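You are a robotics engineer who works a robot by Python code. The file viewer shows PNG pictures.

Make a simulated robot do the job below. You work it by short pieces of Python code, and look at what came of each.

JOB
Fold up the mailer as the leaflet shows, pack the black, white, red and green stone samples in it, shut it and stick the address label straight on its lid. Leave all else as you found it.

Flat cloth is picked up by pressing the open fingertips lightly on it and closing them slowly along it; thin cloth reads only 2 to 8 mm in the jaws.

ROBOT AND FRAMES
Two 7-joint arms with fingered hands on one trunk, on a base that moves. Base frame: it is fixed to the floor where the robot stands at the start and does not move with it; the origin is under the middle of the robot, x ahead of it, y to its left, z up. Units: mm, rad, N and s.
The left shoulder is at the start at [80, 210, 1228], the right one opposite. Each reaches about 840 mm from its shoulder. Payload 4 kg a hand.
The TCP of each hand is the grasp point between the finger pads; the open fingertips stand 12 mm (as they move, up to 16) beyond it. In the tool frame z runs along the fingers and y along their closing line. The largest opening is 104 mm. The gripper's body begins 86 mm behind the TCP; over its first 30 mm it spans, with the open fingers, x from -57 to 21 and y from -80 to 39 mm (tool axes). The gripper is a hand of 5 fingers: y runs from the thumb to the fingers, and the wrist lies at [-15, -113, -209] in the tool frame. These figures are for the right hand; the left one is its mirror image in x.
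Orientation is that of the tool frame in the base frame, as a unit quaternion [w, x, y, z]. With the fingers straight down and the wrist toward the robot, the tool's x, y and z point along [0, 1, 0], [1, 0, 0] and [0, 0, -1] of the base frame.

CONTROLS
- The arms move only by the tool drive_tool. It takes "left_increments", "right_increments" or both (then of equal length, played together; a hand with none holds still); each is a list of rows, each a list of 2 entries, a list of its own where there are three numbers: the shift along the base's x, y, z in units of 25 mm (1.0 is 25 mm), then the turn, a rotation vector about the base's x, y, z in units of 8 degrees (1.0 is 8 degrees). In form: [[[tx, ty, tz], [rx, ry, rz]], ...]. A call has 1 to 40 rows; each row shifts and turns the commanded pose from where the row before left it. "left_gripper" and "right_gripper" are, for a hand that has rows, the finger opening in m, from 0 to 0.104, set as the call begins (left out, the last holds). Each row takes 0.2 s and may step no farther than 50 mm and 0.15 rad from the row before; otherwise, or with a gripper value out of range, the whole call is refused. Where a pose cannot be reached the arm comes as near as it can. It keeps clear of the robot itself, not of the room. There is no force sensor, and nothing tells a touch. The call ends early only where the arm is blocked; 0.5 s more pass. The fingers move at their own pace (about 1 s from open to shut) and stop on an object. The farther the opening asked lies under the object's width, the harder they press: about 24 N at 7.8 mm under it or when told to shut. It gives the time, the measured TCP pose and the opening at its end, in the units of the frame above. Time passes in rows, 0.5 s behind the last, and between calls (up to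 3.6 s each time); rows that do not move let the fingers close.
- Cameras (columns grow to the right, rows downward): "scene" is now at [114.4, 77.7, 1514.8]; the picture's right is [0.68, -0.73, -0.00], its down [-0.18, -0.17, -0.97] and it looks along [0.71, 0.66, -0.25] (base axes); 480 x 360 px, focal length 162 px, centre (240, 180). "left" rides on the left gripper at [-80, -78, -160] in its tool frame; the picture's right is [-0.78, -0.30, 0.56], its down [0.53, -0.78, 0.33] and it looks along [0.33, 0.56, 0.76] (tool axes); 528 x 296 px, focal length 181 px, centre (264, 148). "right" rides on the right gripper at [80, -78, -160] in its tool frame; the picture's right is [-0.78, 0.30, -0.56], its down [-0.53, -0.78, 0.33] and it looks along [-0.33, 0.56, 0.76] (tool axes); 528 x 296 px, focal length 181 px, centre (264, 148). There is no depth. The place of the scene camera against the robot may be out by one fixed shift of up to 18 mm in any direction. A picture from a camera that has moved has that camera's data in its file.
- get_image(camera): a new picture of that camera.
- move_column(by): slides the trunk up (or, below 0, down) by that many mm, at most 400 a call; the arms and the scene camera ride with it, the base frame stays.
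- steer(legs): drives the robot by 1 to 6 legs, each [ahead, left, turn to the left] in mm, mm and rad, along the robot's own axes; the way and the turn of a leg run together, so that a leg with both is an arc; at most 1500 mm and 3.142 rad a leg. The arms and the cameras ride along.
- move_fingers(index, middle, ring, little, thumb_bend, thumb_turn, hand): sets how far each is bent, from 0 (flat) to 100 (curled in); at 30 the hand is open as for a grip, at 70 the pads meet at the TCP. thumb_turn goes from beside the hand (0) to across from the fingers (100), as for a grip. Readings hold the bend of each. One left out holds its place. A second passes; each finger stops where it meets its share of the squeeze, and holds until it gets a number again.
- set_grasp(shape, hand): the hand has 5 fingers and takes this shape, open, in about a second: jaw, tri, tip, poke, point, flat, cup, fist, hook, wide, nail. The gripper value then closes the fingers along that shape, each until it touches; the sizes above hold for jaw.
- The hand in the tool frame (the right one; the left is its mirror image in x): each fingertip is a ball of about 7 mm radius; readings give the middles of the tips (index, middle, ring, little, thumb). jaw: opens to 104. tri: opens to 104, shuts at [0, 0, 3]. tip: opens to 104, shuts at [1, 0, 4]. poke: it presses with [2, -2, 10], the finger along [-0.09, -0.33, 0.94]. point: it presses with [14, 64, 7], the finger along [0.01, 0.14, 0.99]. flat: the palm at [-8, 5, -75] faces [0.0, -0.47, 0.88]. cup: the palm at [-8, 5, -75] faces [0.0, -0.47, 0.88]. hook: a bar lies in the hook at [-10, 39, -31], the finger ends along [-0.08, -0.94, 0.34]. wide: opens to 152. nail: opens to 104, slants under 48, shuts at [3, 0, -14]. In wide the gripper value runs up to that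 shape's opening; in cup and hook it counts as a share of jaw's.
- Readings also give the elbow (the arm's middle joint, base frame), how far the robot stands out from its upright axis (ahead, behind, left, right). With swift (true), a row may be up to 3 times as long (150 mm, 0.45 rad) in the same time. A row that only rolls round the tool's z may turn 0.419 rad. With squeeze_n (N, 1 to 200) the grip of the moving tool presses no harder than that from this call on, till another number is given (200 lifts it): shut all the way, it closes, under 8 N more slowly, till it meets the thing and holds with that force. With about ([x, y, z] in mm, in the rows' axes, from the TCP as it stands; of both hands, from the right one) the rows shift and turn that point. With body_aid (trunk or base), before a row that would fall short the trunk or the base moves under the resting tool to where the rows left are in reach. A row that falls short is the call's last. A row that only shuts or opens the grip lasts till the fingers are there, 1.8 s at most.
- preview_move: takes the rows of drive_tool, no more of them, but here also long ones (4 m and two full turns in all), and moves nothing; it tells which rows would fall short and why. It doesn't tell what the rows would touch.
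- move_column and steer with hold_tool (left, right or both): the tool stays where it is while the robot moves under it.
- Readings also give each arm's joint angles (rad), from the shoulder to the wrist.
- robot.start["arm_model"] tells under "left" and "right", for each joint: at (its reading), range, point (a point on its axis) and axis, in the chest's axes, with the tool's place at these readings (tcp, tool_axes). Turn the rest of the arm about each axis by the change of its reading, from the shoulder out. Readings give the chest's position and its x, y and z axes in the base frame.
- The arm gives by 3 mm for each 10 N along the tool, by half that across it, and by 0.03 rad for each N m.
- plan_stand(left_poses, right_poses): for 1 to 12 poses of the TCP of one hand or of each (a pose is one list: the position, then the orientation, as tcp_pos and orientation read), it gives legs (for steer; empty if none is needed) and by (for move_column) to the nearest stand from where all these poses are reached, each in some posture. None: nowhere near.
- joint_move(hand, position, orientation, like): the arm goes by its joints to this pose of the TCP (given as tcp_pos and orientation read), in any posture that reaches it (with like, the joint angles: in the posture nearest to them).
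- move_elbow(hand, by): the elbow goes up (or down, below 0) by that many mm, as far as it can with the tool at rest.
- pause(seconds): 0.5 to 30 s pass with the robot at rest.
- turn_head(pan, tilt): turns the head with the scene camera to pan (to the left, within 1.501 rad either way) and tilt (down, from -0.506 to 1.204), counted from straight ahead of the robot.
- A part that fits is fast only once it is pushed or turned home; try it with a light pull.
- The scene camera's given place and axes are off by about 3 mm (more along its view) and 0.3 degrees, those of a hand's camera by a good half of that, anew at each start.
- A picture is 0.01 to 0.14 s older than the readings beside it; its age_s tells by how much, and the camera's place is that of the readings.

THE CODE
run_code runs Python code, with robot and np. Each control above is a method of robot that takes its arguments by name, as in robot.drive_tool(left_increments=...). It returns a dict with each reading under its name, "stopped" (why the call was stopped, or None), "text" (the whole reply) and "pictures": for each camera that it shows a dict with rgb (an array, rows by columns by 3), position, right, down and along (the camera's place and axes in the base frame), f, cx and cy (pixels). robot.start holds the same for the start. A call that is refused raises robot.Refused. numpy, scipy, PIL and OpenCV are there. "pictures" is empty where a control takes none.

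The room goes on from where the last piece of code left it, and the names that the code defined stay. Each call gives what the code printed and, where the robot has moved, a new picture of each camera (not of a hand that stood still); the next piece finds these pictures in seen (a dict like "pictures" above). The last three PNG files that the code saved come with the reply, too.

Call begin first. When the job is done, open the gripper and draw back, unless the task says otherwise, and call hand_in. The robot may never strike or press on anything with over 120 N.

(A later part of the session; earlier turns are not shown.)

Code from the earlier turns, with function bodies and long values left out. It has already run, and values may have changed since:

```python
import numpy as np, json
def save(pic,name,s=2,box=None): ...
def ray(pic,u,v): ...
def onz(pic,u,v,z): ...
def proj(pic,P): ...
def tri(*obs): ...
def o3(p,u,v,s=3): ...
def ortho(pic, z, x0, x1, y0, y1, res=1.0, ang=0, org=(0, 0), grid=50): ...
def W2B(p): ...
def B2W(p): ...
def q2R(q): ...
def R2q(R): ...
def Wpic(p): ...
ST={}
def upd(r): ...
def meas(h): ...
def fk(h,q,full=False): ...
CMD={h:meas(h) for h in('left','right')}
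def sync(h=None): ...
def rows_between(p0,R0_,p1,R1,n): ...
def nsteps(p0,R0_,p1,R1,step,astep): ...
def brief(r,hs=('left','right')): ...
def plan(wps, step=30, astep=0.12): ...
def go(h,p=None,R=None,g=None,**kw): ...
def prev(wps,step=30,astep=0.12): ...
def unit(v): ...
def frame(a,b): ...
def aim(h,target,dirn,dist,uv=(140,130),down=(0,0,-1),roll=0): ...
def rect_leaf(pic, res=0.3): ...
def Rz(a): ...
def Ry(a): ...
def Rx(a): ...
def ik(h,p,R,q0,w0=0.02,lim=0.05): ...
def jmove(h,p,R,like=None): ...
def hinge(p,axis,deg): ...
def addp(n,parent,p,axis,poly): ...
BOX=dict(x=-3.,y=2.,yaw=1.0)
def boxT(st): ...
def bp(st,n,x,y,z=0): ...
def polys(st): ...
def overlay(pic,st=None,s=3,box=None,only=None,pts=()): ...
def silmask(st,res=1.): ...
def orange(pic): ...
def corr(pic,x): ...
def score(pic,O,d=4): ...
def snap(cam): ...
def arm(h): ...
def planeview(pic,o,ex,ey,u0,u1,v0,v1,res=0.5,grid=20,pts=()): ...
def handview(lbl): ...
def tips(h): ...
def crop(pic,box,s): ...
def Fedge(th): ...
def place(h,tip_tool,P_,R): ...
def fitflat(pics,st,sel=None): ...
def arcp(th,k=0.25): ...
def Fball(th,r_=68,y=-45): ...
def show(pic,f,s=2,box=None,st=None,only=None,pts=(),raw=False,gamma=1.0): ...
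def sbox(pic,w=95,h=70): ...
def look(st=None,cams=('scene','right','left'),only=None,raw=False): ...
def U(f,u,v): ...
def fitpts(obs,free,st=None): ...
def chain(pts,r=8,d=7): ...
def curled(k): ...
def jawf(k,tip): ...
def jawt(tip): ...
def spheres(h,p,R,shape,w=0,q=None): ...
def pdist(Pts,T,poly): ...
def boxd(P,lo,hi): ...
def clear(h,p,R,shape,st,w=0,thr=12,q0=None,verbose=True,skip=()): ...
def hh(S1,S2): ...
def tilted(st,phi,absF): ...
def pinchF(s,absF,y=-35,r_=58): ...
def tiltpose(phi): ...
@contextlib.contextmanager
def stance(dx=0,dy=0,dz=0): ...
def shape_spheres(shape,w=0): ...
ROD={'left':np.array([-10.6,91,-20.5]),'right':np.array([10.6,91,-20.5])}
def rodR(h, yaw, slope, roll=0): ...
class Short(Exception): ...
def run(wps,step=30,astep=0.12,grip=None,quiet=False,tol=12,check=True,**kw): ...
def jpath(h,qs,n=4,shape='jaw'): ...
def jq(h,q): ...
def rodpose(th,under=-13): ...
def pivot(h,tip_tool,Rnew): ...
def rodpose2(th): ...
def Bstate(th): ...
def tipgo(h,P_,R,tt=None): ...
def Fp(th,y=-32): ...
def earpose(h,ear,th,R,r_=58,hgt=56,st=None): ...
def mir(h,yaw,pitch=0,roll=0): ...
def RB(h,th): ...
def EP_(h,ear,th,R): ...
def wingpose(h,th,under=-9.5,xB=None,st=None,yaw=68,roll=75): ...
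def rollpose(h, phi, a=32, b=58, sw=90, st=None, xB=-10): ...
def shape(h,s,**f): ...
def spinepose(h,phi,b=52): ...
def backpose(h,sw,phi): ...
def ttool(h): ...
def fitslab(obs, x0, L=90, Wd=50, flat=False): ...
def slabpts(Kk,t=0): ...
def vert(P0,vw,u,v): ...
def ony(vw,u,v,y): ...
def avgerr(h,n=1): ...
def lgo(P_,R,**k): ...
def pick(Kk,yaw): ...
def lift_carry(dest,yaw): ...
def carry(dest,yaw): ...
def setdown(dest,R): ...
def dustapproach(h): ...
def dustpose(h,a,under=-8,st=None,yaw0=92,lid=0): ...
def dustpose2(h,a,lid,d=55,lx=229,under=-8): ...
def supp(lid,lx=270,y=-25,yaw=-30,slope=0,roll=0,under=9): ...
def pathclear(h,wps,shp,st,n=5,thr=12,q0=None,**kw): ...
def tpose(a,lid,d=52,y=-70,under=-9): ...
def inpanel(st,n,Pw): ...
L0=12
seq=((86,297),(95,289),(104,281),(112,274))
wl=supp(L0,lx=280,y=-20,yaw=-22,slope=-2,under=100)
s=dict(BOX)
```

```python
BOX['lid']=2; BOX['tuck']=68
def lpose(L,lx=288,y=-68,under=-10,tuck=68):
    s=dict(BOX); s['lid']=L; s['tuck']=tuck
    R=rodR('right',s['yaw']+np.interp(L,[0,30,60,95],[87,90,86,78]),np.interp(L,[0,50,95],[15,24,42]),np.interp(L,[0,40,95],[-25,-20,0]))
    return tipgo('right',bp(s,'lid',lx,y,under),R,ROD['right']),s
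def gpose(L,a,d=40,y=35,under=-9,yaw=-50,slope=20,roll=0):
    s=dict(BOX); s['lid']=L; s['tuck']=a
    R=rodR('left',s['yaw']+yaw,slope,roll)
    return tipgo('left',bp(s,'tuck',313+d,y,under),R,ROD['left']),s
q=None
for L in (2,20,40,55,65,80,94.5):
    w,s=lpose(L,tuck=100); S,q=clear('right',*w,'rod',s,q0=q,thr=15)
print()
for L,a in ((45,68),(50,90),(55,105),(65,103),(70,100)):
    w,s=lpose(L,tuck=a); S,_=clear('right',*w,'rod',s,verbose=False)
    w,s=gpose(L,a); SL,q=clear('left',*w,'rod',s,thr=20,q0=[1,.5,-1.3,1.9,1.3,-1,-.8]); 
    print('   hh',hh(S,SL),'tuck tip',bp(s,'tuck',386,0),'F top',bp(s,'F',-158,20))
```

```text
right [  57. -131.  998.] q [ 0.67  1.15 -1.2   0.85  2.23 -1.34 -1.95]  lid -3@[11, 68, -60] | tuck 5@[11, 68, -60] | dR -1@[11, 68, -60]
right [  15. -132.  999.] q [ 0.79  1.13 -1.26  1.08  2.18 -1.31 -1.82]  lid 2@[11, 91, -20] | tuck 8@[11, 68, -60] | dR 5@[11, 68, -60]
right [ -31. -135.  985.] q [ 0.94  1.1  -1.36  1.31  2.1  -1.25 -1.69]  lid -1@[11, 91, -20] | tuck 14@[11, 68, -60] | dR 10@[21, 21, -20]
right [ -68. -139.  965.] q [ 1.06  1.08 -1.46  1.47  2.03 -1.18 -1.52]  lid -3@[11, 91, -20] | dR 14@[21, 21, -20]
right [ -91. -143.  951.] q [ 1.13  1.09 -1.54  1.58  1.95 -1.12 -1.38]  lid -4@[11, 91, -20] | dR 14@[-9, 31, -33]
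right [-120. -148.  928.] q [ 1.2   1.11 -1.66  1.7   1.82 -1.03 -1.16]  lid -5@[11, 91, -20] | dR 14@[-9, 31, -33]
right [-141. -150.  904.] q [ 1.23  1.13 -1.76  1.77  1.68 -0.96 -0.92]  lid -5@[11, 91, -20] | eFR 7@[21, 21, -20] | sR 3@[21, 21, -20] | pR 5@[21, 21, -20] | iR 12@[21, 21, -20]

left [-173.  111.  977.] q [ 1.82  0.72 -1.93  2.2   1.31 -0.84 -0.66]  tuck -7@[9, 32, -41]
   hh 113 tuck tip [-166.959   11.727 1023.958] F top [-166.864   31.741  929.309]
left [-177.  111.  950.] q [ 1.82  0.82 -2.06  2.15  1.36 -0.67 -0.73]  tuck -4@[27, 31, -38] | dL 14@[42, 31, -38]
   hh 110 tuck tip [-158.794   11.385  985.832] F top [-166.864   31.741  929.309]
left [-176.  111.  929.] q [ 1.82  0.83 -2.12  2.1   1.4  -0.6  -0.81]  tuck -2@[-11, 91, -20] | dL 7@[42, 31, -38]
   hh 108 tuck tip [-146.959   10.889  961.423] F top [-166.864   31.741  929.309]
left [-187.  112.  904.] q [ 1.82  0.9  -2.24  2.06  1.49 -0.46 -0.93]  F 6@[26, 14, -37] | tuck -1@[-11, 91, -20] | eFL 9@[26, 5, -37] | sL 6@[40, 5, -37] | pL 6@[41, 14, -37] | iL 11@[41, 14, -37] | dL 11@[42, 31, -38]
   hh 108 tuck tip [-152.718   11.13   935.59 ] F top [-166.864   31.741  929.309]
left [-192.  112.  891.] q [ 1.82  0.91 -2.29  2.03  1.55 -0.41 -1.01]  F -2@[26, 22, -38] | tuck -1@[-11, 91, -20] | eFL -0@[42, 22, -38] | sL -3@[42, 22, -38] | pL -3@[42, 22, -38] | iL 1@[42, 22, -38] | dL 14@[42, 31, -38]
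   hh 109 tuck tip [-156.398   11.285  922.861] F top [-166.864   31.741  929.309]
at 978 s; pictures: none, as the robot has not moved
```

```python
for yaw in(-30,-45):
  for slope in(25,40):
    for roll in(-30,0,30):
        w,s=gpose(72,100,d=36,y=25,yaw=yaw,slope=slope,roll=roll); print(yaw,slope,roll,end=' '); SL,q=clear('left',*w,'rod',s,thr=20,q0=[1,.5,-1.3,1.9,1.3,-1,-.8])
print(ST['left_joint angles'])
```

```text
-30 25 -30 left [-239.   49.  902.] q [ 1.37  1.03 -2.52  2.27 -0.32 -0.7   1.68] IKERR 4 6 F 14@[-11, 91, -20] | tuck 2@[-11, 91, -20]
-30 25 0 left [-217.   89.  896.] q [ 1.53  1.01 -2.52  2.27 -0.3  -0.62  1.05] IKERR 2 3 F 14@[42, 31, -38] | tuck 1@[-11, 91, -20]
-30 25 30 left [-188.  120.  912.] q [ 1.82  0.87 -2.52  2.29 -0.1  -0.57  0.12]  F 16@[-11, 91, -20] | tuck -1@[-11, 91, -20]
-30 40 -30 left [-248.   55.  923.] q [ 1.82  0.63 -2.49  2.39  0.18 -1.07  0.84]  F 15@[-11, 91, -20] | tuck 3@[-11, 91, -20]
-30 40 0 left [-227.   95.  919.] q [ 1.75  0.66 -2.34  2.38  0.26 -1.1   0.3 ]  F 15@[-11, 91, -20] | tuck 2@[-11, 91, -20]
-30 40 30 left [-195.  125.  932.] q [ 1.6   0.67 -2.14  2.37  0.31 -1.15 -0.19]  F 17@[-11, 91, -20] | lid 15@[42, 31, -38] | tuck 0@[-11, 91, -20]
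-45 25 -30 left [-233.   70.  902.] q [ 1.82  0.92 -2.44  2.17  0.88 -0.36  0.18]  F 13@[42, 31, -38] | tuck 2@[-11, 91, -20]
-45 25 0 left [-201.  103.  896.] q [ 1.82  0.9  -2.34  2.15  0.93 -0.44 -0.38]  F 1@[42, 22, -38] | tuck 0@[-11, 91, -20] | eFL 4@[41, 14, -37] | sL 8@[41, 14, -37] | pL 7@[42, 22, -38] | iL 7@[42, 22, -38] | dL 20@[42, 31, -38]
-45 25 30 left [-165.  126.  912.] q [ 1.82  0.84 -2.23  2.16  0.93 -0.53 -0.89]  F 9@[8, 5, -32] | lid 6@[44, 30, -52] | tuck -7@[42, 31, -38] | eFL 12@[8, 5, -32] | sL 15@[8, 5, -32] | pL 15@[8, 5, -32] | iL 16@[8, 5, -32] | dL 4@[42, 31, -38]
-45 40 -30 left [-240.   78.  923.] q [ 1.81  0.67 -2.19  2.3   0.75 -1.05  0.3 ]  F 15@[-11, 91, -20] | tuck 3@[-11, 91, -20]
-45 40 0 left [-210.  112.  919.] q [ 1.7   0.69 -2.04  2.27  0.78 -1.08 -0.2 ]  F 15@[-11, 91, -20] | lid 20@[45, 28, -67] | tuck 1@[-11, 91, -20]
-45 40 30 left [-171.  132.  932.] q [ 1.55  0.71 -1.89  2.24  0.78 -1.1  -0.65]  F 17@[-11, 91, -20] | lid -4@[42, 31, -38] | tuck -9@[42, 31, -38] | dL 4@[42, 31, -38]
[1.346, 0.703, -2.566, 2.04, -1.264, -0.859, 1.712]
at 978 s; pictures: none, as the robot has not moved
```

```python
print(fk('left',ST['left_joint angles'],True)[2][:4])
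for yaw in(-60,-72):
  for slope in(25,35):
    for roll in(-45,-25):
        w,s=gpose(72,100,d=36,y=55,yaw=yaw,slope=slope,roll=roll); print(yaw,slope,roll,end=' '); SL,q=clear('left',*w,'rod',s,thr=20,q0=[1,.5,-1.3,1.9,1.3,-1,-.8])
        w,s=gpose(52,68,d=45,y=55,yaw=yaw,slope=slope,roll=roll,under=-25); print('      ',end=' '); SL,q=clear('left',*w,'rod',s,thr=20,q0=q)
```

```text
[array([-470.134,  212.703, 1308.206]), array([-470.086,  212.823, 1238.206]), array([-457.242,  269.757, 1169.724]), array([-434.891,  417.354, 1020.697])]
-60 25 -45 left [-235.  105.  912.] q [ 1.82  0.91 -2.15  2.    1.72 -0.76 -0.41]  F 10@[42, 31, -38] | tuck 3@[-11, 91, -20] | eFL 11@[42, 31, -38] | sL 14@[42, 31, -38] | pL 18@[43, 30, -45] | iL 20@[42, 31, -38]
       left [-241.  106.  994.] q [ 1.76  1.05 -1.95  2.2   1.74 -0.8  -0.14]  tuck 14@[-11, 91, -20]
-60 25 -25 left [-214.  123.  899.] q [ 1.82  0.85 -2.08  1.96  1.65 -0.83 -0.72]  F 1@[27, 31, -38] | tuck 1@[-11, 91, -20] | eFL 2@[27, 31, -38] | sL 1@[42, 31, -38] | pL 4@[42, 31, -38] | iL 10@[27, 31, -38]
       left [-220.  123.  981.] q [ 1.75  0.97 -1.87  2.16  1.68 -0.89 -0.46]  tuck 12@[-11, 91, -20]
-60 35 -45 left [-238.  111.  925.] q [ 1.82  0.77 -1.99  2.11  1.36 -1.06 -0.07]  F 14@[42, 31, -38] | tuck 3@[-11, 91, -20] | eFL 15@[42, 31, -38] | sL 18@[42, 31, -38]
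       left [-244.  111. 1007.] q [ 1.66  0.89 -1.68  2.27  1.49 -1.17  0.19]  tuck 14@[-11, 91, -20]
-60 35 -25 left [-218.  131.  914.] q [ 1.77  0.74 -1.91  2.07  1.34 -1.1  -0.41]  F 11@[27, 31, -38] | tuck 2@[-11, 91, -20] | eFL 13@[42, 31, -38] | sL 8@[42, 31, -38] | pL 10@[42, 31, -38] | iL 17@[42, 31, -38]
       left [-224.  131.  995.] q [ 1.62  0.87 -1.62  2.22  1.47 -1.2  -0.16]  tuck 13@[-11, 91, -20]
-72 25 -45 left [-226.  121.  912.] q [ 1.75  0.63 -1.82  1.83  1.64 -1.28 -0.51]  F 2@[27, 31, -38] | tuck 3@[-11, 91, -20] | eFL 2@[42, 31, -38] | sL 1@[42, 31, -38] | pL 7@[43, 30, -45] | iL 10@[42, 31, -38]
       left [-231.  122.  994.] q [ 1.65  0.75 -1.63  2.02  1.73 -1.31 -0.26]  tuck 14@[-11, 91, -20]
-72 25 -25 left [-201.  134.  899.] q [ 1.69  0.56 -1.71  1.79  1.57 -1.33 -0.84]  F -0@[9, 31, -33] | tuck 1@[-11, 91, -20] | eFL -0@[27, 31, -38] | sL -5@[27, 31, -38] | pL -4@[27, 31, -38] | iL 3@[27, 31, -38]
       left [-207.  135.  981.] q [ 1.58  0.69 -1.53  1.97  1.67 -1.37 -0.59]  tuck 12@[9, 31, -33]
-72 35 -45 left [-227.  127.  925.] q [ 1.64  0.64 -1.69  1.94  1.46 -1.38 -0.28]  F 8@[42, 31, -38] | lid 17@[-11, 68, -60] | tuck 3@[-11, 91, -20] | eFL 8@[42, 31, -38] | sL 6@[42, 31, -38] | pL 9@[42, 31, -38] | iL 15@[42, 31, -38]
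       left [-233.  128. 1007.] q [ 1.48  0.8  -1.46  2.09  1.61 -1.43 -0.03]  tuck 14@[-11, 91, -20]
-72 35 -25 left [-203.  143.  914.] q [ 1.56  0.61 -1.6   1.9   1.42 -1.4  -0.62]  F 10@[9, 31, -33] | lid 18@[-11, 68, -60] | tuck 1@[-11, 91, -20] | eFL 12@[27, 31, -38] | sL 7@[27, 31, -38] | pL 7@[27, 31, -38] | iL 12@[27, 31, -38]
       left [-209.  143.  995.] q [ 1.42  0.78 -1.39  2.04  1.57 -1.45 -0.38]  tuck 13@[-11, 91, -20]
at 978 s; pictures: none, as the robot has not moved
```

```python
GK=dict(yaw=-60,slope=37,roll=-40)
wait,s=gpose(52,68,d=45,y=55,under=-42,**GK)
print(wait[0]+wait[1]@ROD['left'])
m1=tipgo('left',(-125,20,1040),rodR('left',-35,25,0),ROD['left'])
m2=tipgo('left',(-150,45,1045),rodR('left',-50,35,-20),ROD['left'])
pathclear('left',[m1,m2,wait],'rod',BOX,n=3,thr=25)
rows,_=plan({'left':[m1,m2,wait]},30,0.1); print(robot.preview_move(left_increments=rows['left'])['text'][:300])
r1,s=lpose(2,y=-150,under=-28); r2,s=lpose(2,y=-68,under=-26)
rm=(CMD['right'][0]+[70,-5,-30],r1[1])
pathclear('right',[rm,r1,r2],'rod',BOX,n=3,thr=25)
rows,_=plan({'right':[rm,r1,r2]},30,0.1); print(robot.preview_move(right_increments=rows['right'])['text'][:300])
```

```text
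[-167.737   66.808 1052.51 ]
left [-160.   37.  959.] q [ 1.28  0.88 -2.47  2.2  -0.89 -0.84  1.53]  
left [-172.   56.  970.] q [ 1.18  1.11 -2.34  2.32 -0.51 -0.85  1.44]  
left [-184.   75.  981.] q [ 1.11  1.39 -2.2   2.4  -0.13 -0.8   1.43]  
left [-196.   83.  988.] q [ 1.15  1.55 -2.15  2.41  0.05 -0.63  1.48]  
left [-209.   92.  995.] q [ 1.18  1.71 -2.12  2.41  0.2  -0.43  1.53]  
left [-221.  100. 1002.] q [ 1.2   1.88 -2.12  2.38  0.32 -0.21  1.59]  
left [-230.  106. 1008.] q [ 1.21  1.98 -2.14  2.36  0.38 -0.05  1.63]  
left [-239.  112. 1015.] q [ 1.22  2.06 -2.17  2.33  0.41  0.1   1.69]  
left [-248.  118. 1022.] q [ 1.24  2.11 -2.2   2.3   0.35  0.24  1.83]  
left hand would fall short: row 10 (row 10: the arm would meet the robot's body; short by 6.0 mm and 0.035 rad; another posture of the arm reaches the last pose; with body_aid the robot looks for a place from which the rows are in reach)
left fingertips at the last pose, as now bent (base frame): [[
right [ -19. -215. 1048.] q [ 0.97  1.21 -1.22  1.11  2.26 -1.5  -1.65]  
right [   4. -217. 1038.] q [ 0.91  1.2  -1.2   1.    2.25 -1.5  -1.8 ]  
right [  28. -218. 1028.] q [ 0.85  1.2  -1.17  0.88  2.25 -1.51 -1.94]  
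right [  42. -217. 1018.] q [ 0.79  1.21 -1.17  0.78  2.26 -1.53 -1.99]  
right [  57. -215. 1008.] q [ 0.72  1.22 -1.16  0.66  2.26 -1.54 -2.05]  
right [  72. -214.  997.] q [ 0.64  1.24 -1.15  0.52  2.27 -1.57 -2.11]  
right [  72. -187.  997.] q [ 0.64  1.21 -1.16  0.61  2.26 -1.5  -2.06]  lid 24@[11, 91, -20] | dR 24@[11, 91, -20]
right [  73. -159.  997.] q [ 0.62  1.19 -1.17  0.68  2.25 -1.43 -2.02]  lid 18@[11, 80, -40] | dR 19@[11, 80, -40]
right [  73. -132.  997.] q [ 0.6   1.18 -1.17  0.74  2.25 -1.37 -1.99]  lid 13@[11, 68, -60] | tuck 17@[11, 68, -60] | dR 14@[11, 68, -60]
every row is in reach
right fingertips at the last pose, as now bent (base frame): [[921.0, -35.0, 1057.0], [981.0, -127.0, 1042.0], [996.0, -128.0, 1051.0], [1005.0, -127.0, 1059.0], [946.0, -87.0, 1025.0]]
at 978 s; pictures: scene
```

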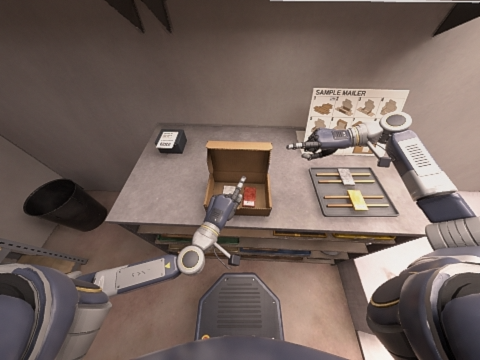

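```python
m1=tipgo('left',(-115,40,1040),rodR('left',-30,12,0),ROD['left'])
m2=tipgo('left',(-120,130,1010),rodR('left',-40,35,0),ROD['left'])
m3=tipgo('left',(-130,190,1010),rodR('left',-65,37,-20),ROD['left'])
m4=tipgo('left',(-165,180,1020),rodR('left',-64,37,-40),ROD['left'])
pathclear('left',[m1,m2,m3,m4],'rod',BOX,n=3,thr=25)
rows,_=plan({'left':[m1,m2,m3,m4]},30,0.1); print(robot.preview_move(left_increments=rows['left'])['text'][:300])
```

```text
left [-154.   39.  954.] q [ 1.24  0.89 -2.52  2.13 -1.07 -0.9   1.72]  
left [-159.   61.  959.] q [ 1.26  1.03 -2.49  2.22 -0.93 -0.84  1.7 ]  
left [-165.   82.  964.] q [ 1.27  1.19 -2.45  2.28 -0.78 -0.77  1.7 ]  
left [-170.  120.  965.] q [ 1.3   1.45 -2.38  2.32 -0.6  -0.6   1.76]  
left [-175.  158.  965.] q [ 1.33  1.69 -2.32  2.3  -0.49 -0.37  1.84]  
left [-181.  196.  966.] q [ 1.36  1.88 -2.27  2.25 -0.43 -0.12  1.9 ]  
left [-182.  218.  967.] q [ 1.45  1.85 -2.19  2.12 -0.41  0.2   1.87]  
left [-184.  240.  968.] q [ 1.47  1.83 -2.15  1.98 -0.37  0.47  1.84]  
left [-185.  263.  970.] q [ 1.45  1.81 -2.14  1.82 -0.34  0.72  1.81]  
left [-205.  253.  976.] q [ 1.49  1.84 -2.16  1.89 -0.3   0.69  1.89]  
left [-224.  243.  983.] q [ 1.52  1.88 -2.19  1.95 -0.26  0.67  1.96]  
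left [-244.  233.  989.] q [ 1.56  1.92 -2.21  2.02 -0.22  0.66  2.02]  
left hand would fall short: row 8 (row 8: the arm would meet the robot's body; short by 11.0 mm and 0.052 rad; another posture of the arm reaches the last pose; with body_aid the robot looks for a place from which the rows are in reach)
left fingertips at the last pose, as now bent (base frame): [[6
at 978 s; pictures: scene
```

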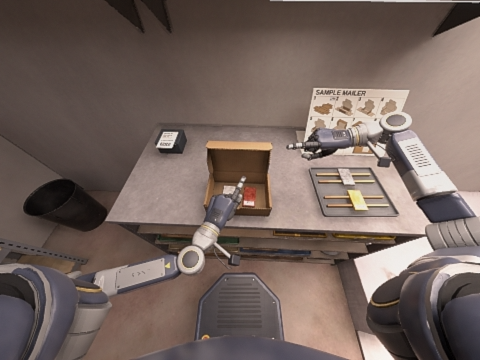

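```python
def chestW(): return B2W(ST['chest position'])
print(chestW(), ST['chest x axis'] if 'chest x axis' in ST else [k for k in ST if 'chest' in k])
r=upd(robot.steer(legs=[[-100,0,0]],hold_tool='left')); sync(); print(r['stopped'],chestW(),meas('left')[0],meas('right')[0],ST['left_joint angles'])
m1=tipgo('left',(-115,10,1040),rodR('left',-35,25,0),ROD['left'])
m2=tipgo('left',(-135,60,1040),rodR('left',-55,37,-15),ROD['left'])
m3=tipgo('left',(-150,150,1030),rodR('left',-68,37,-30),ROD['left'])
pathclear('left',[m1,m2,m3],'rod',BOX,n=3,thr=25)
rows,_=plan({'left':[m1,m2,m3]},30,0.1); print(robot.preview_move(left_increments=rows['left'])['text'][:300])
```

```text
[-547.22     4.435 1237.7  ] ['chest position', 'chest axes']
None [-648.931    5.923 1238.   ] [-149.374   20.538  948.4  ] [-145.559 -214.911 1056.2  ] [1.131, 0.632, -2.091, 1.838, -1.045, -0.588, 1.621]
left [-157.   35.  959.] q [ 1.01  0.92 -2.05  1.95 -0.59 -0.66  1.49]  
left [-166.   50.  970.] q [ 0.93  1.21 -2.02  2.02 -0.21 -0.67  1.45]  
left [-174.   65.  981.] q [ 0.87  1.52 -2.02  2.05  0.13 -0.58  1.45]  
left [-181.   86.  987.] q [ 0.9   1.72 -2.07  2.02  0.29 -0.33  1.48]  
left [-189.  106.  993.] q [ 0.89  1.91 -2.16  1.96  0.38 -0.05  1.54]  
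left [-196.  127.  999.] q [ 0.86  2.05 -2.27  1.88  0.39  0.22  1.64]  
left [-202.  157.  997.] q [ 0.91  2.06 -2.33  1.81  0.36  0.4   1.65]  
left [-208.  187.  995.] q [ 0.94  2.05 -2.38  1.73  0.33  0.58  1.66]  
left [-214.  218.  993.] q [ 0.96  2.03 -2.43  1.63  0.3   0.75  1.68]  
every row is in reach
left fingertips at the last pose, as now bent (base frame): [[689.0, 124.0, 1027.0], [619.0, 207.0, 1042.0], [625.0, 222.0, 1040.0], [631.0, 233.0, 1039.0], [633.0, 154.0, 1028.0]]
at 981 s; pictures: scene, right
```

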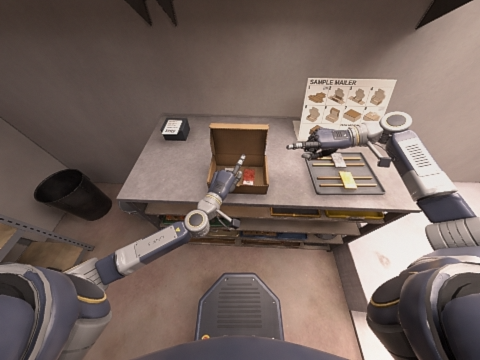

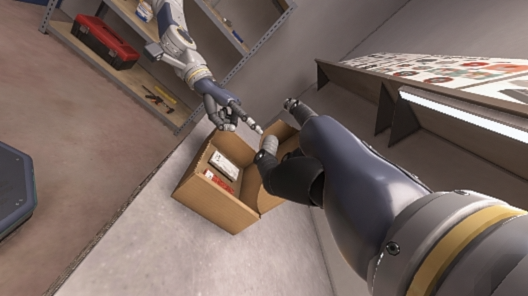

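```python
run({'left':[m1,m2,m3]},step=25,astep=0.08)
print(B2W(ST['left_elbow']) if 'left_elbow' in ST else [k for k in ST])
with stance(80,0,0):
    q=ST['left_joint angles']
    S,q=clear('left',*m3,'rod',BOX,q0=q)
    for L,a,d,u in ((52,68,45,-42),(52,68,45,-9),(55,100,42,-9),(72,100,36,-9)):
        w,s=gpose(L,a,d=d,y=55,under=u,**GK); S,q=clear('left',*w,'rod',s,q0=q)
    w,s=lpose(2,y=-150,under=-28); S,q=clear('right',*w,'rod',s)
    w,s=lpose(2,y=-68,under=-28); S,q=clear('right',*w,'rod',s)
```

```text
t=986.9 stopped=None
 left p=[-215.2  215.4  993.6] err=[-1.5 -2.1  0.2] aerr=[ 0.1 -0.2  0.2] w=47.1 q=[ 1.31  1.22 -1.51  1.66  1.93 -1.16 -0.48]
[-520.255  490.752 1133.4  ]
left [-214.  218.  993.] q [ 1.57  1.2  -1.59  1.91  1.92 -1.18 -0.47]  
left [-248.  118. 1022.] q [ 1.5   1.19 -1.63  2.24  1.63 -0.99  0.21]  
left [-234.  117.  992.] q [ 1.48  1.13 -1.72  2.16  1.57 -0.95  0.15]  tuck -2@[-11, 91, -20]
left [-223.  117.  965.] q [ 1.47  1.08 -1.78  2.09  1.53 -0.91  0.09]  tuck 2@[-11, 91, -20]
left [-235.  117.  924.] q [ 1.54  1.03 -1.94  2.06  1.47 -0.84 -0.02]  tuck 3@[-11, 91, -20]
right [  72. -214.  997.] q [ 0.52  1.3  -1.16  0.3   2.31 -1.63 -2.19]  
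right [  75. -132.  997.] q [ 0.5   1.24 -1.16  0.55  2.29 -1.41 -2.05]
at 987 s; pictures: scene, left
```

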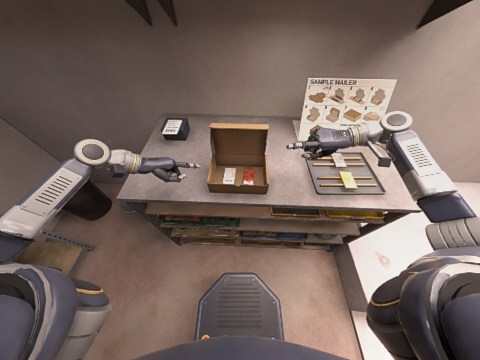

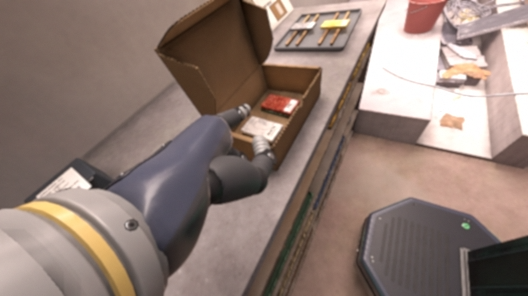

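```python
r=upd(robot.steer(legs=[[90,0,0]],hold_tool='left')); sync(); print(r['stopped'],chestW(),meas('left')[0],meas('right')[0],ST['left_joint angles'])
r1,s=lpose(2,y=-145,under=-28); r2,s=lpose(2,y=-68,under=-26)
rm=(CMD['right'][0]+[70,0,-30],r1[1])
pathclear('right',[rm,r1,r2],'rod',BOX,n=2,thr=25)
run({'right':[rm,r1]},step=25,astep=0.08)
P=look(BOX)
```

```text
None [-558.006    5.934 1234.4  ] [-214.578  215.759  993.4  ] [ -54.178 -213.988 1056.5  ] [1.623, 1.189, -1.602, 1.965, 1.904, -1.18, -0.463]
right [ -19. -214. 1042.] q [ 0.95  1.2  -1.21  1.06  2.26 -1.5  -1.72]  
right [  16. -214. 1026.] q [ 0.85  1.19 -1.18  0.9   2.25 -1.51 -1.93]  
right [  44. -212. 1012.] q [ 0.73  1.22 -1.16  0.7   2.26 -1.53 -2.02]  
right [  72. -209.  997.] q [ 0.59  1.26 -1.14  0.44  2.28 -1.59 -2.13]  
right [  73. -171.  997.] q [ 0.58  1.23 -1.15  0.57  2.27 -1.49 -2.06]  lid 20@[11, 87, -27] | dR 21@[11, 83, -34]
right [  73. -132.  997.] q [ 0.56  1.21 -1.16  0.66  2.26 -1.39 -2.01]  lid 13@[11, 68, -60] | tuck 17@[11, 68, -60] | dR 14@[11, 68, -60]
t=991.9 stopped=None
 right p=[  71.8 -207.4  998.9] err=[-0.2  1.7  1.5] aerr=[0.2 0.  0.1] w=51.0 q=[ 0.6   1.25 -1.11  0.47  2.25 -1.59 -2.11]
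at 992 s; pictures: scene, right, a.png, b.png, c.png
```

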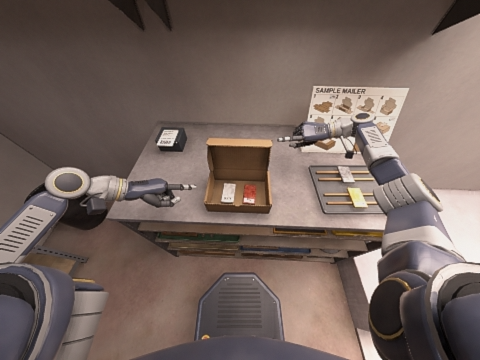

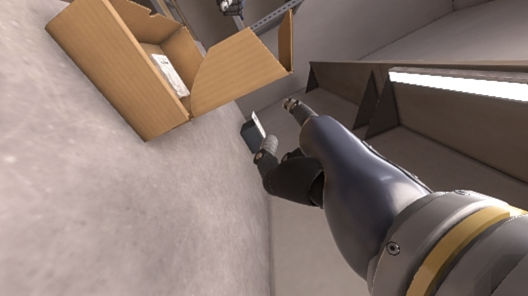

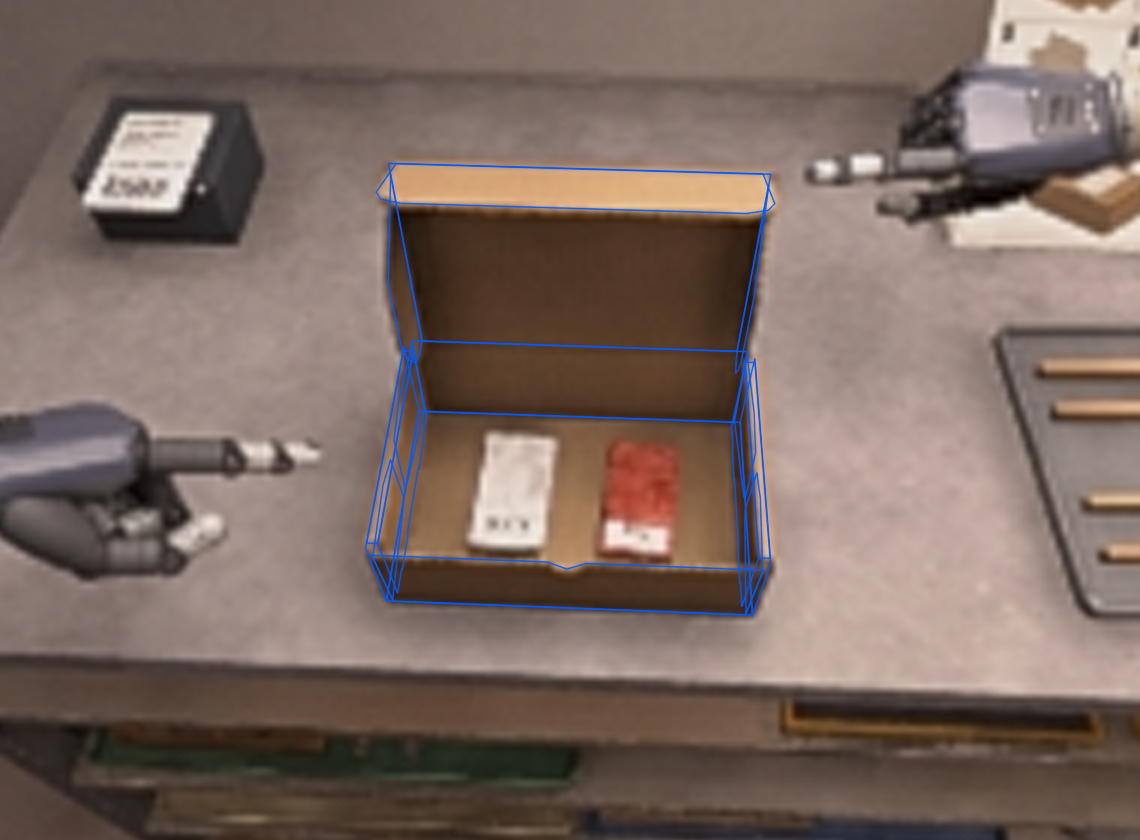

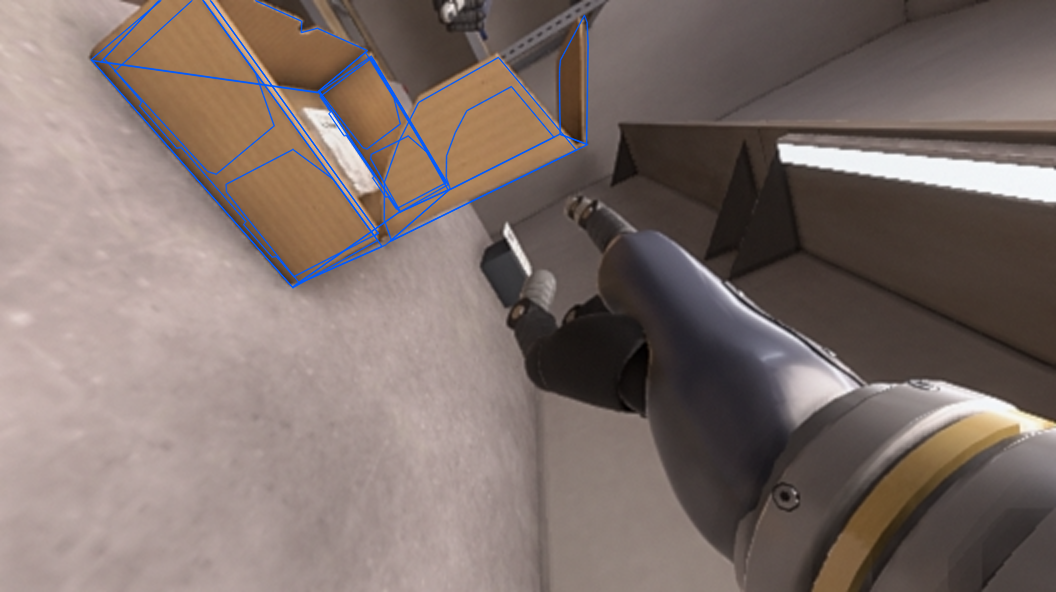

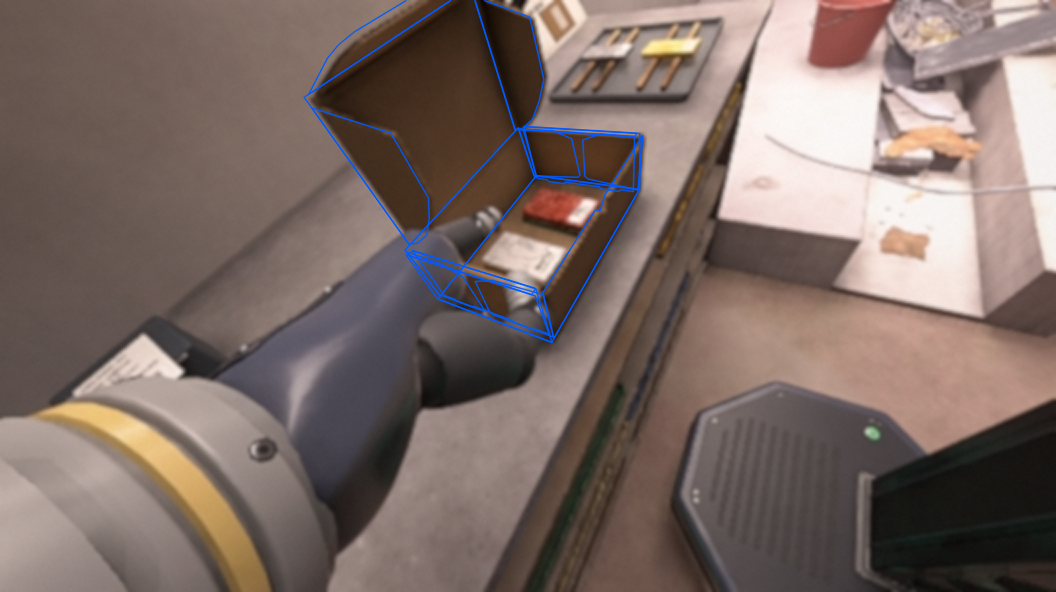

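```python
run({'right':[r2]},step=15,astep=0.08,quiet=True)
run({'right':[lpose(L)[0] for L in (4,12,20,28,36,45)]},step=7,astep=0.05)
s=dict(BOX); s['lid']=45
P=look(s)
```

```text
t=998.4 stopped=None
 right p=[ -43.5 -137.2  979. ] err=[ 0.3 -1.4  0.4] aerr=[ 0.3  0.4 -0.5] w=53.5 q=[ 0.96  1.09 -1.35  1.33  2.08 -1.25 -1.63]
at 999 s; pictures: scene, right, a.png, b.png, c.png
```

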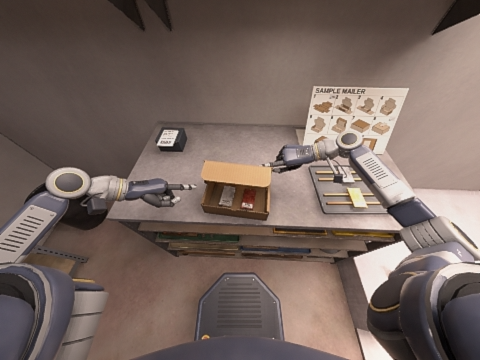

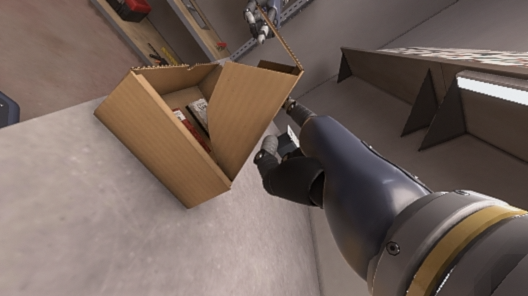

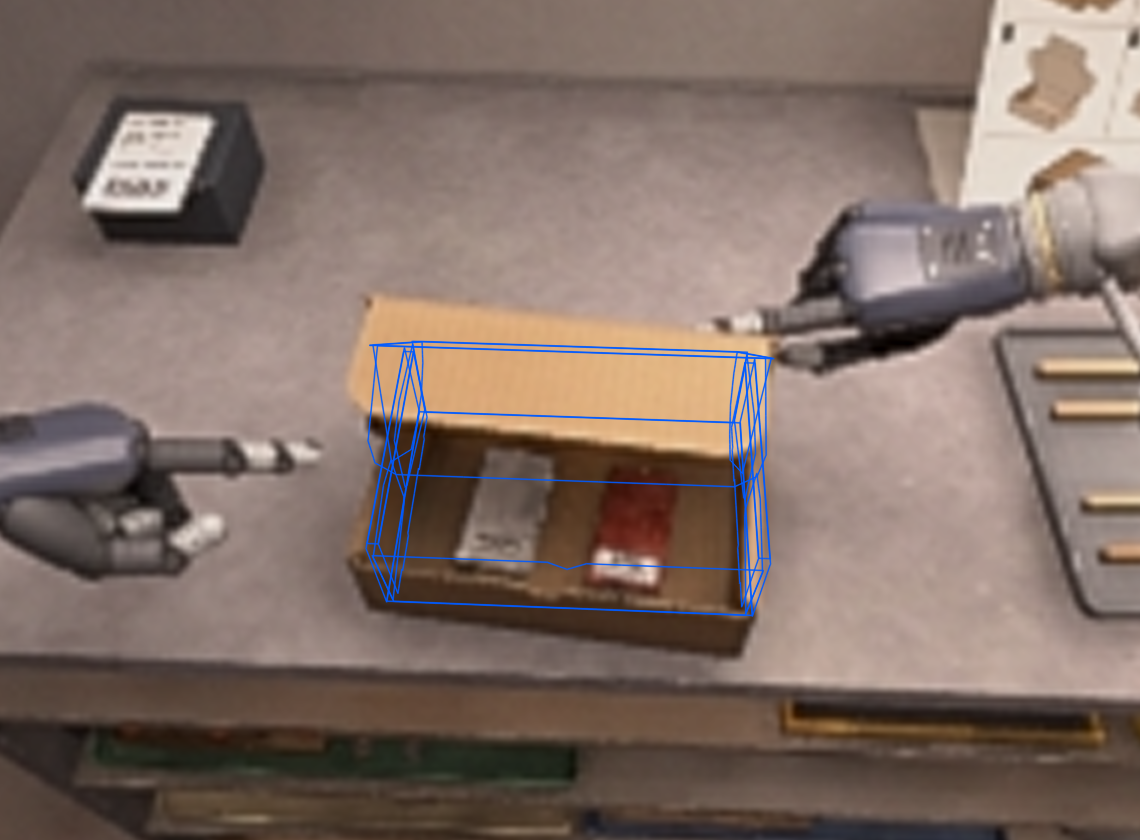

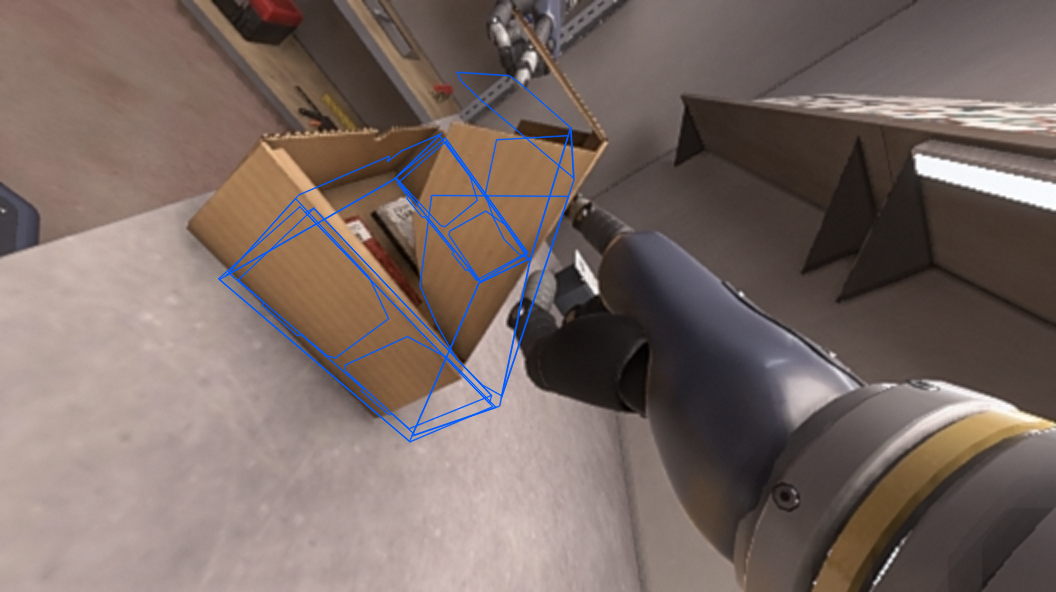

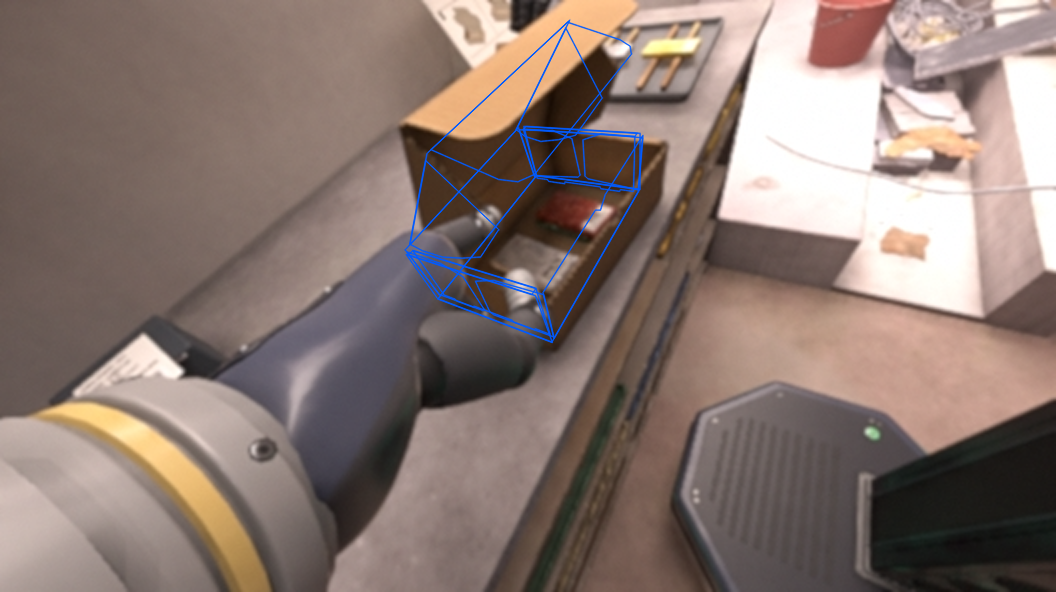

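```python
show(P['scene'],'a',6,sbox(P['scene']),None,raw=True)
show(P['right'],'b',4,(80,0,330,220),None,raw=True,gamma=0.8)
show(P['left'],'c',5,(180,0,360,190),None,raw=True,gamma=0.6)
```

```text
at 999 s; pictures: a.png, b.png, c.png
```

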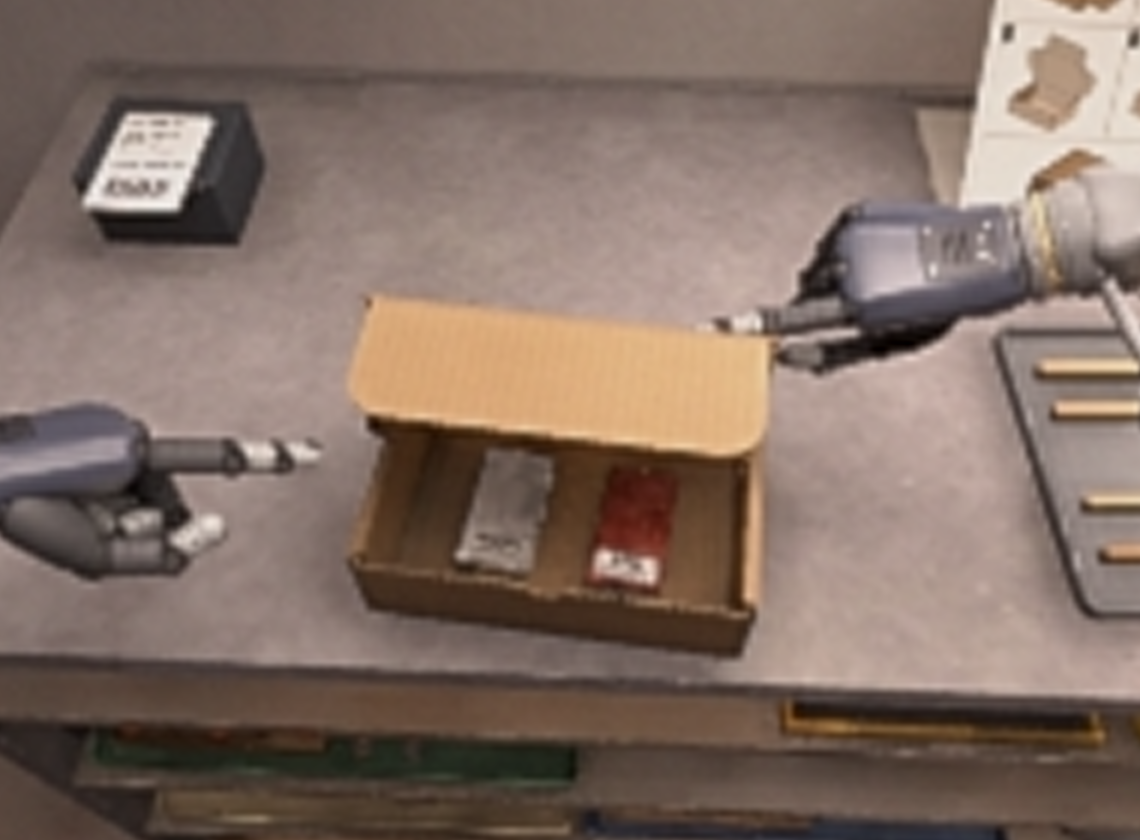

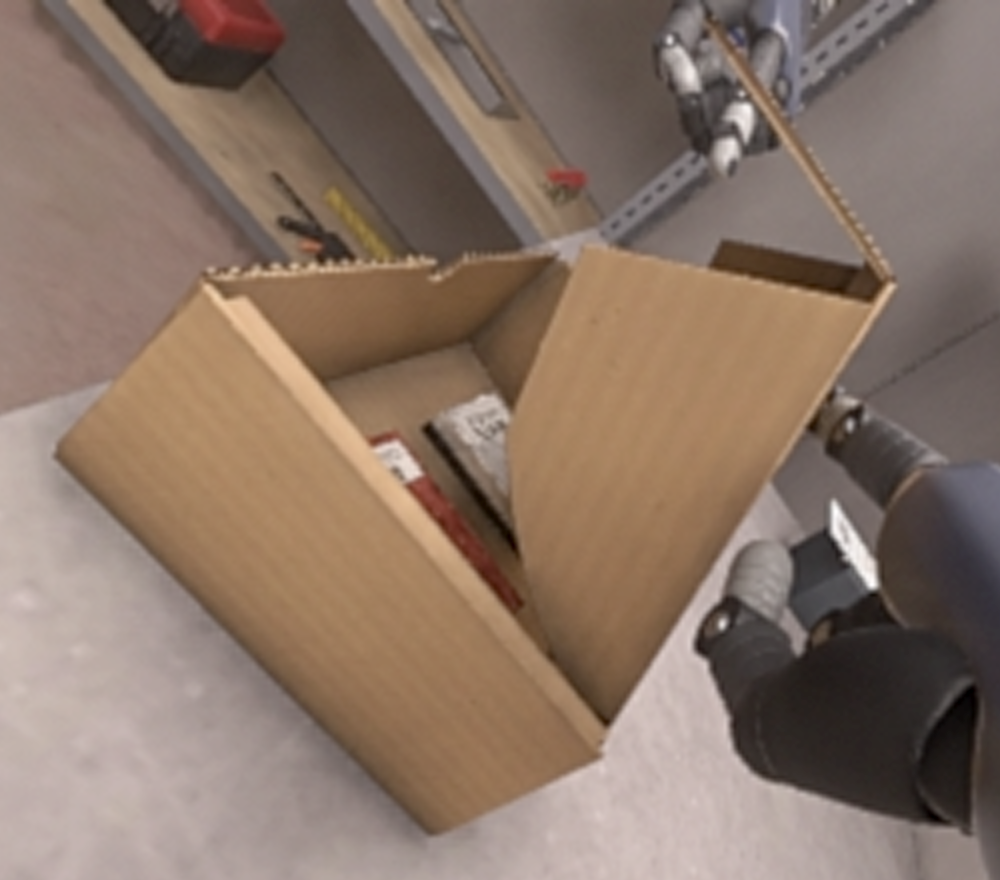

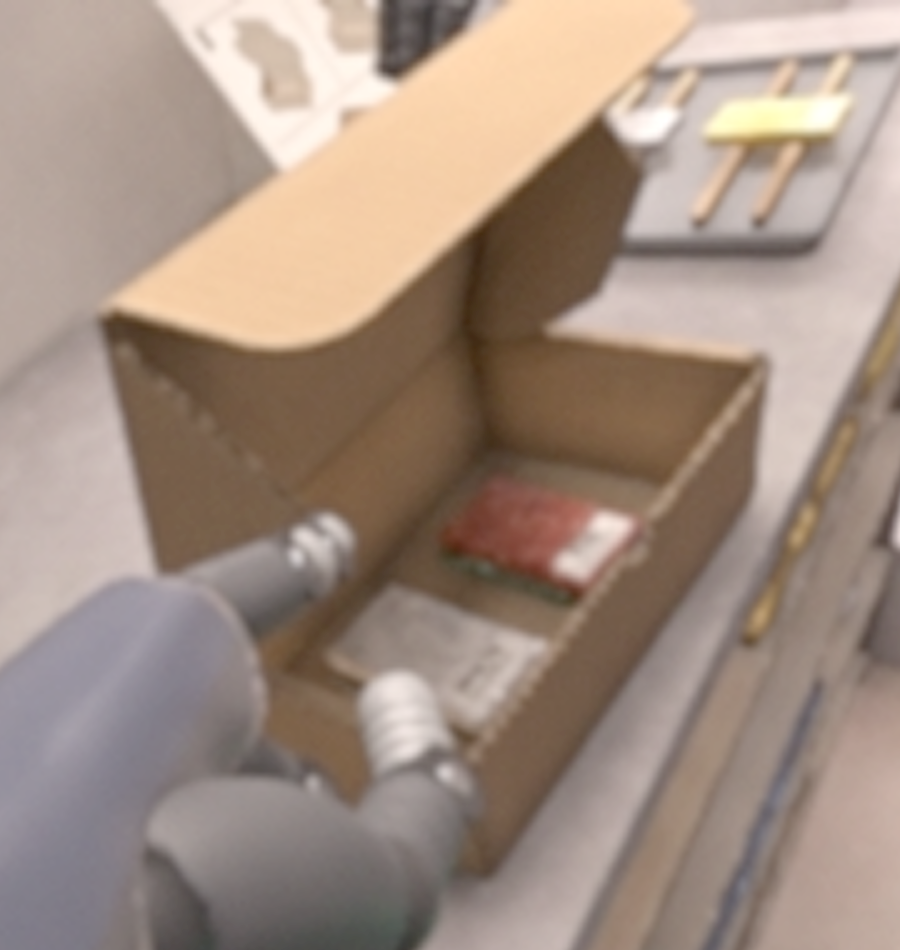

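```python
obs=[(('base',-79.5,-124.3),U('b',56,455)),(('base',79.5,-124.3),U('b',432,832)),(('F',-148,0),U('b',440,280)),(('F',-148,0),U('a',547,598)),
(('base',-79.5,-124.3),U('a',742,656)),(('base',-79.5,124.3),U('a',368,607)),(('base',-79.5,124.3),U('c',487,877)),(('base',-79.5,-124.3),U('c',752,497)),(('F',-158,-119.5),U('c',764,357)),(('F',-158,-119.5),U('b',207,272)),
(('dR',282,-181.5),U('b',583,247)),(('dL',282,181.5),U('b',722,240)),(('lid',313,-112),U('b',893,286)),(('lid',313,112),U('c',103,318)),(('lid',313,112),U('a',366,298)),(('lid',313,-112),U('a',778,342)),(('lid',158,-112),U('b',608,728)),
(('tuck',386,90),U('c',345,332)),(('tuck',380,-102),U('a',757,446)),(('tuck',380,102),U('a',357,407)),(('dR',282,-181.5),U('c',641,172)),(('dR',224,-181.5),U('c',600,290))]
s=dict(BOX); s.update(x=-100,yaw=-7,lid=32)
o=fitpts(obs,['x','y','yaw','B','F','lid','tuck','dL','dR'],s); BOX.update(o)
print(inpanel(BOX,'lid',tips('right')[0]), bp(BOX,'base',-79.5,-124.3),bp(BOX,'base',-79.5,124.3))
w=(CMD['left'][0]+[25,40,10],Rz(18)@CMD['left'][1])
pathclear('left',[w],'rod',BOX,n=2,thr=25)
```

```text
res [-0.6  0.2 -0.2  1.4 -1.7 -1.1 -0.1 -0.3 -0.8  0.5  0.2  0.5 -0.9  0.9
 -0.2 -0.4  0.3 -0.   0.7  0.4 -0.1 -0.1  0.1  0.1  0.1 -0.6 -3.6 -1.6
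 -0.4  0.  -0.5 -0.1  1.2  0.7  0.7 -0.2 -1.4  1.2 -0.9  0.   0.6 -0.7
 -0.9  1. ]
{'x': -102.4, 'y': 12.3, 'yaw': -7.9, 'B': 90.3, 'F': 86.4, 'lid': 26.3, 'tuck': 71.3, 'dL': 96.8, 'dR': 95.5}
[276.787 -68.021  -7.002] [-198.23   -99.893  851.   ] [-164.061  146.347  851.   ]
left [-202.  236.  998.] q [ 1.68  1.2  -1.59  1.96  1.87 -1.13 -0.37]  
left [-190.  256. 1003.] q [ 1.73  1.22 -1.58  1.98  1.83 -1.07 -0.27]
at 999 s; pictures: none, as the robot has not moved
```

```python
def fpose(y=-30,h=48,under=-9,yaw=-48,slope=35,roll=-40,st=None):
    st=st or BOX
    R=rodR('left',st['yaw']+yaw,slope,roll)
    return tipgo('left',bp(st,'F',-79.5-h,y,under),R,ROD['left'])
f0=fpose(y=60,h=120,under=-50,yaw=-54); f1=fpose(y=-35,under=-28); f2=fpose(y=-35,under=-9)
fm=(CMD['left'][0]+[-60,0,-20],rodR('left',-64,37,-40))
pathclear('left',[fm,f0,f1,f2],'rod',BOX,n=3,thr=25)
rows,_=plan({'left':[fm,f0,f1,f2]},30,0.1); print(robot.preview_move(left_increments=rows['left'])['text'][:300])
```

```text
left [-235.  216.  987.] q [ 1.71  1.18 -1.65  2.01  1.9  -1.17 -0.43]  
left [-255.  216.  980.] q [ 1.81  1.17 -1.71  2.05  1.88 -1.16 -0.4 ]  
left [-275.  216.  973.] q [ 1.82  1.46 -1.93  2.1   2.14 -0.87 -0.53]  
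left [-286.  190.  960.] q [ 1.82  1.45 -2.04  2.17  2.06 -0.75 -0.5 ]  
left [-298.  165.  947.] q [ 1.81  1.43 -2.15  2.22  1.95 -0.63 -0.45]  
left [-310.  140.  934.] q [ 1.77  1.41 -2.27  2.27  1.81 -0.49 -0.36]  
left [-307.  104.  910.] q [ 1.77  1.2  -2.35  2.26  1.34 -0.5  -0.01]  
left [-304.   69.  887.] q [ 1.82  0.97 -2.46  2.23  0.98 -0.58  0.2 ]  
left [-301.   33.  863.] q [ 1.58  0.93 -2.52  2.17  0.53 -0.48  0.72]  F 23@[-11, 91, -20]
left [-295.   33.  864.] q [ 1.58  0.92 -2.5   2.16  0.52 -0.48  0.72]  F 17@[-11, 91, -20]
left [-289.   32.  864.] q [ 1.55  0.91 -2.47  2.15  0.54 -0.49  0.71]  F 11@[-11, 91, -20]
left [-282.   31.  865.] q [ 1.52  0.91 -2.44  2.14  0.57 -0.49  0.71]  F 4@[-11, 91, -20]
every row is in reach
left fingertips at the last pose, as now bent (base frame): [[683.0, -42.0, 895.0], [593.0, 17.0, 907.0], [594.0, 33.0, 903.0], [597.0, 45.0, 900.0], [622.0, -31.0, 898.0]]
at 999 s; pictures: scene
```

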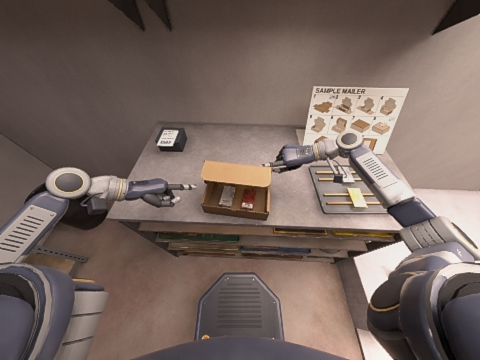

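```python
r=upd(robot.steer(legs=[[-45,0,0]],hold_tool='both')); sync(); print(r['stopped'],chestW(),meas('left')[0],meas('right')[0])
run({'left':[fm,f0,f1]},step=20,astep=0.08)
P=look(BOX)
```

```text
None [-601.597    5.002 1233.8  ] [-213.033  216.477  992.8  ] [ -42.816 -137.578  977.1  ]
t=1004.8 stopped=None
 left p=[-302.7   32.6  862. ] err=[-1.5 -0.8 -1.4] aerr=[-0.1  0.2  0. ] w=48.3 q=[ 1.6   0.79 -2.35  2.08  0.78 -0.6   0.43]
at 1005 s; pictures: scene, left, a.png, b.png, c.png
```

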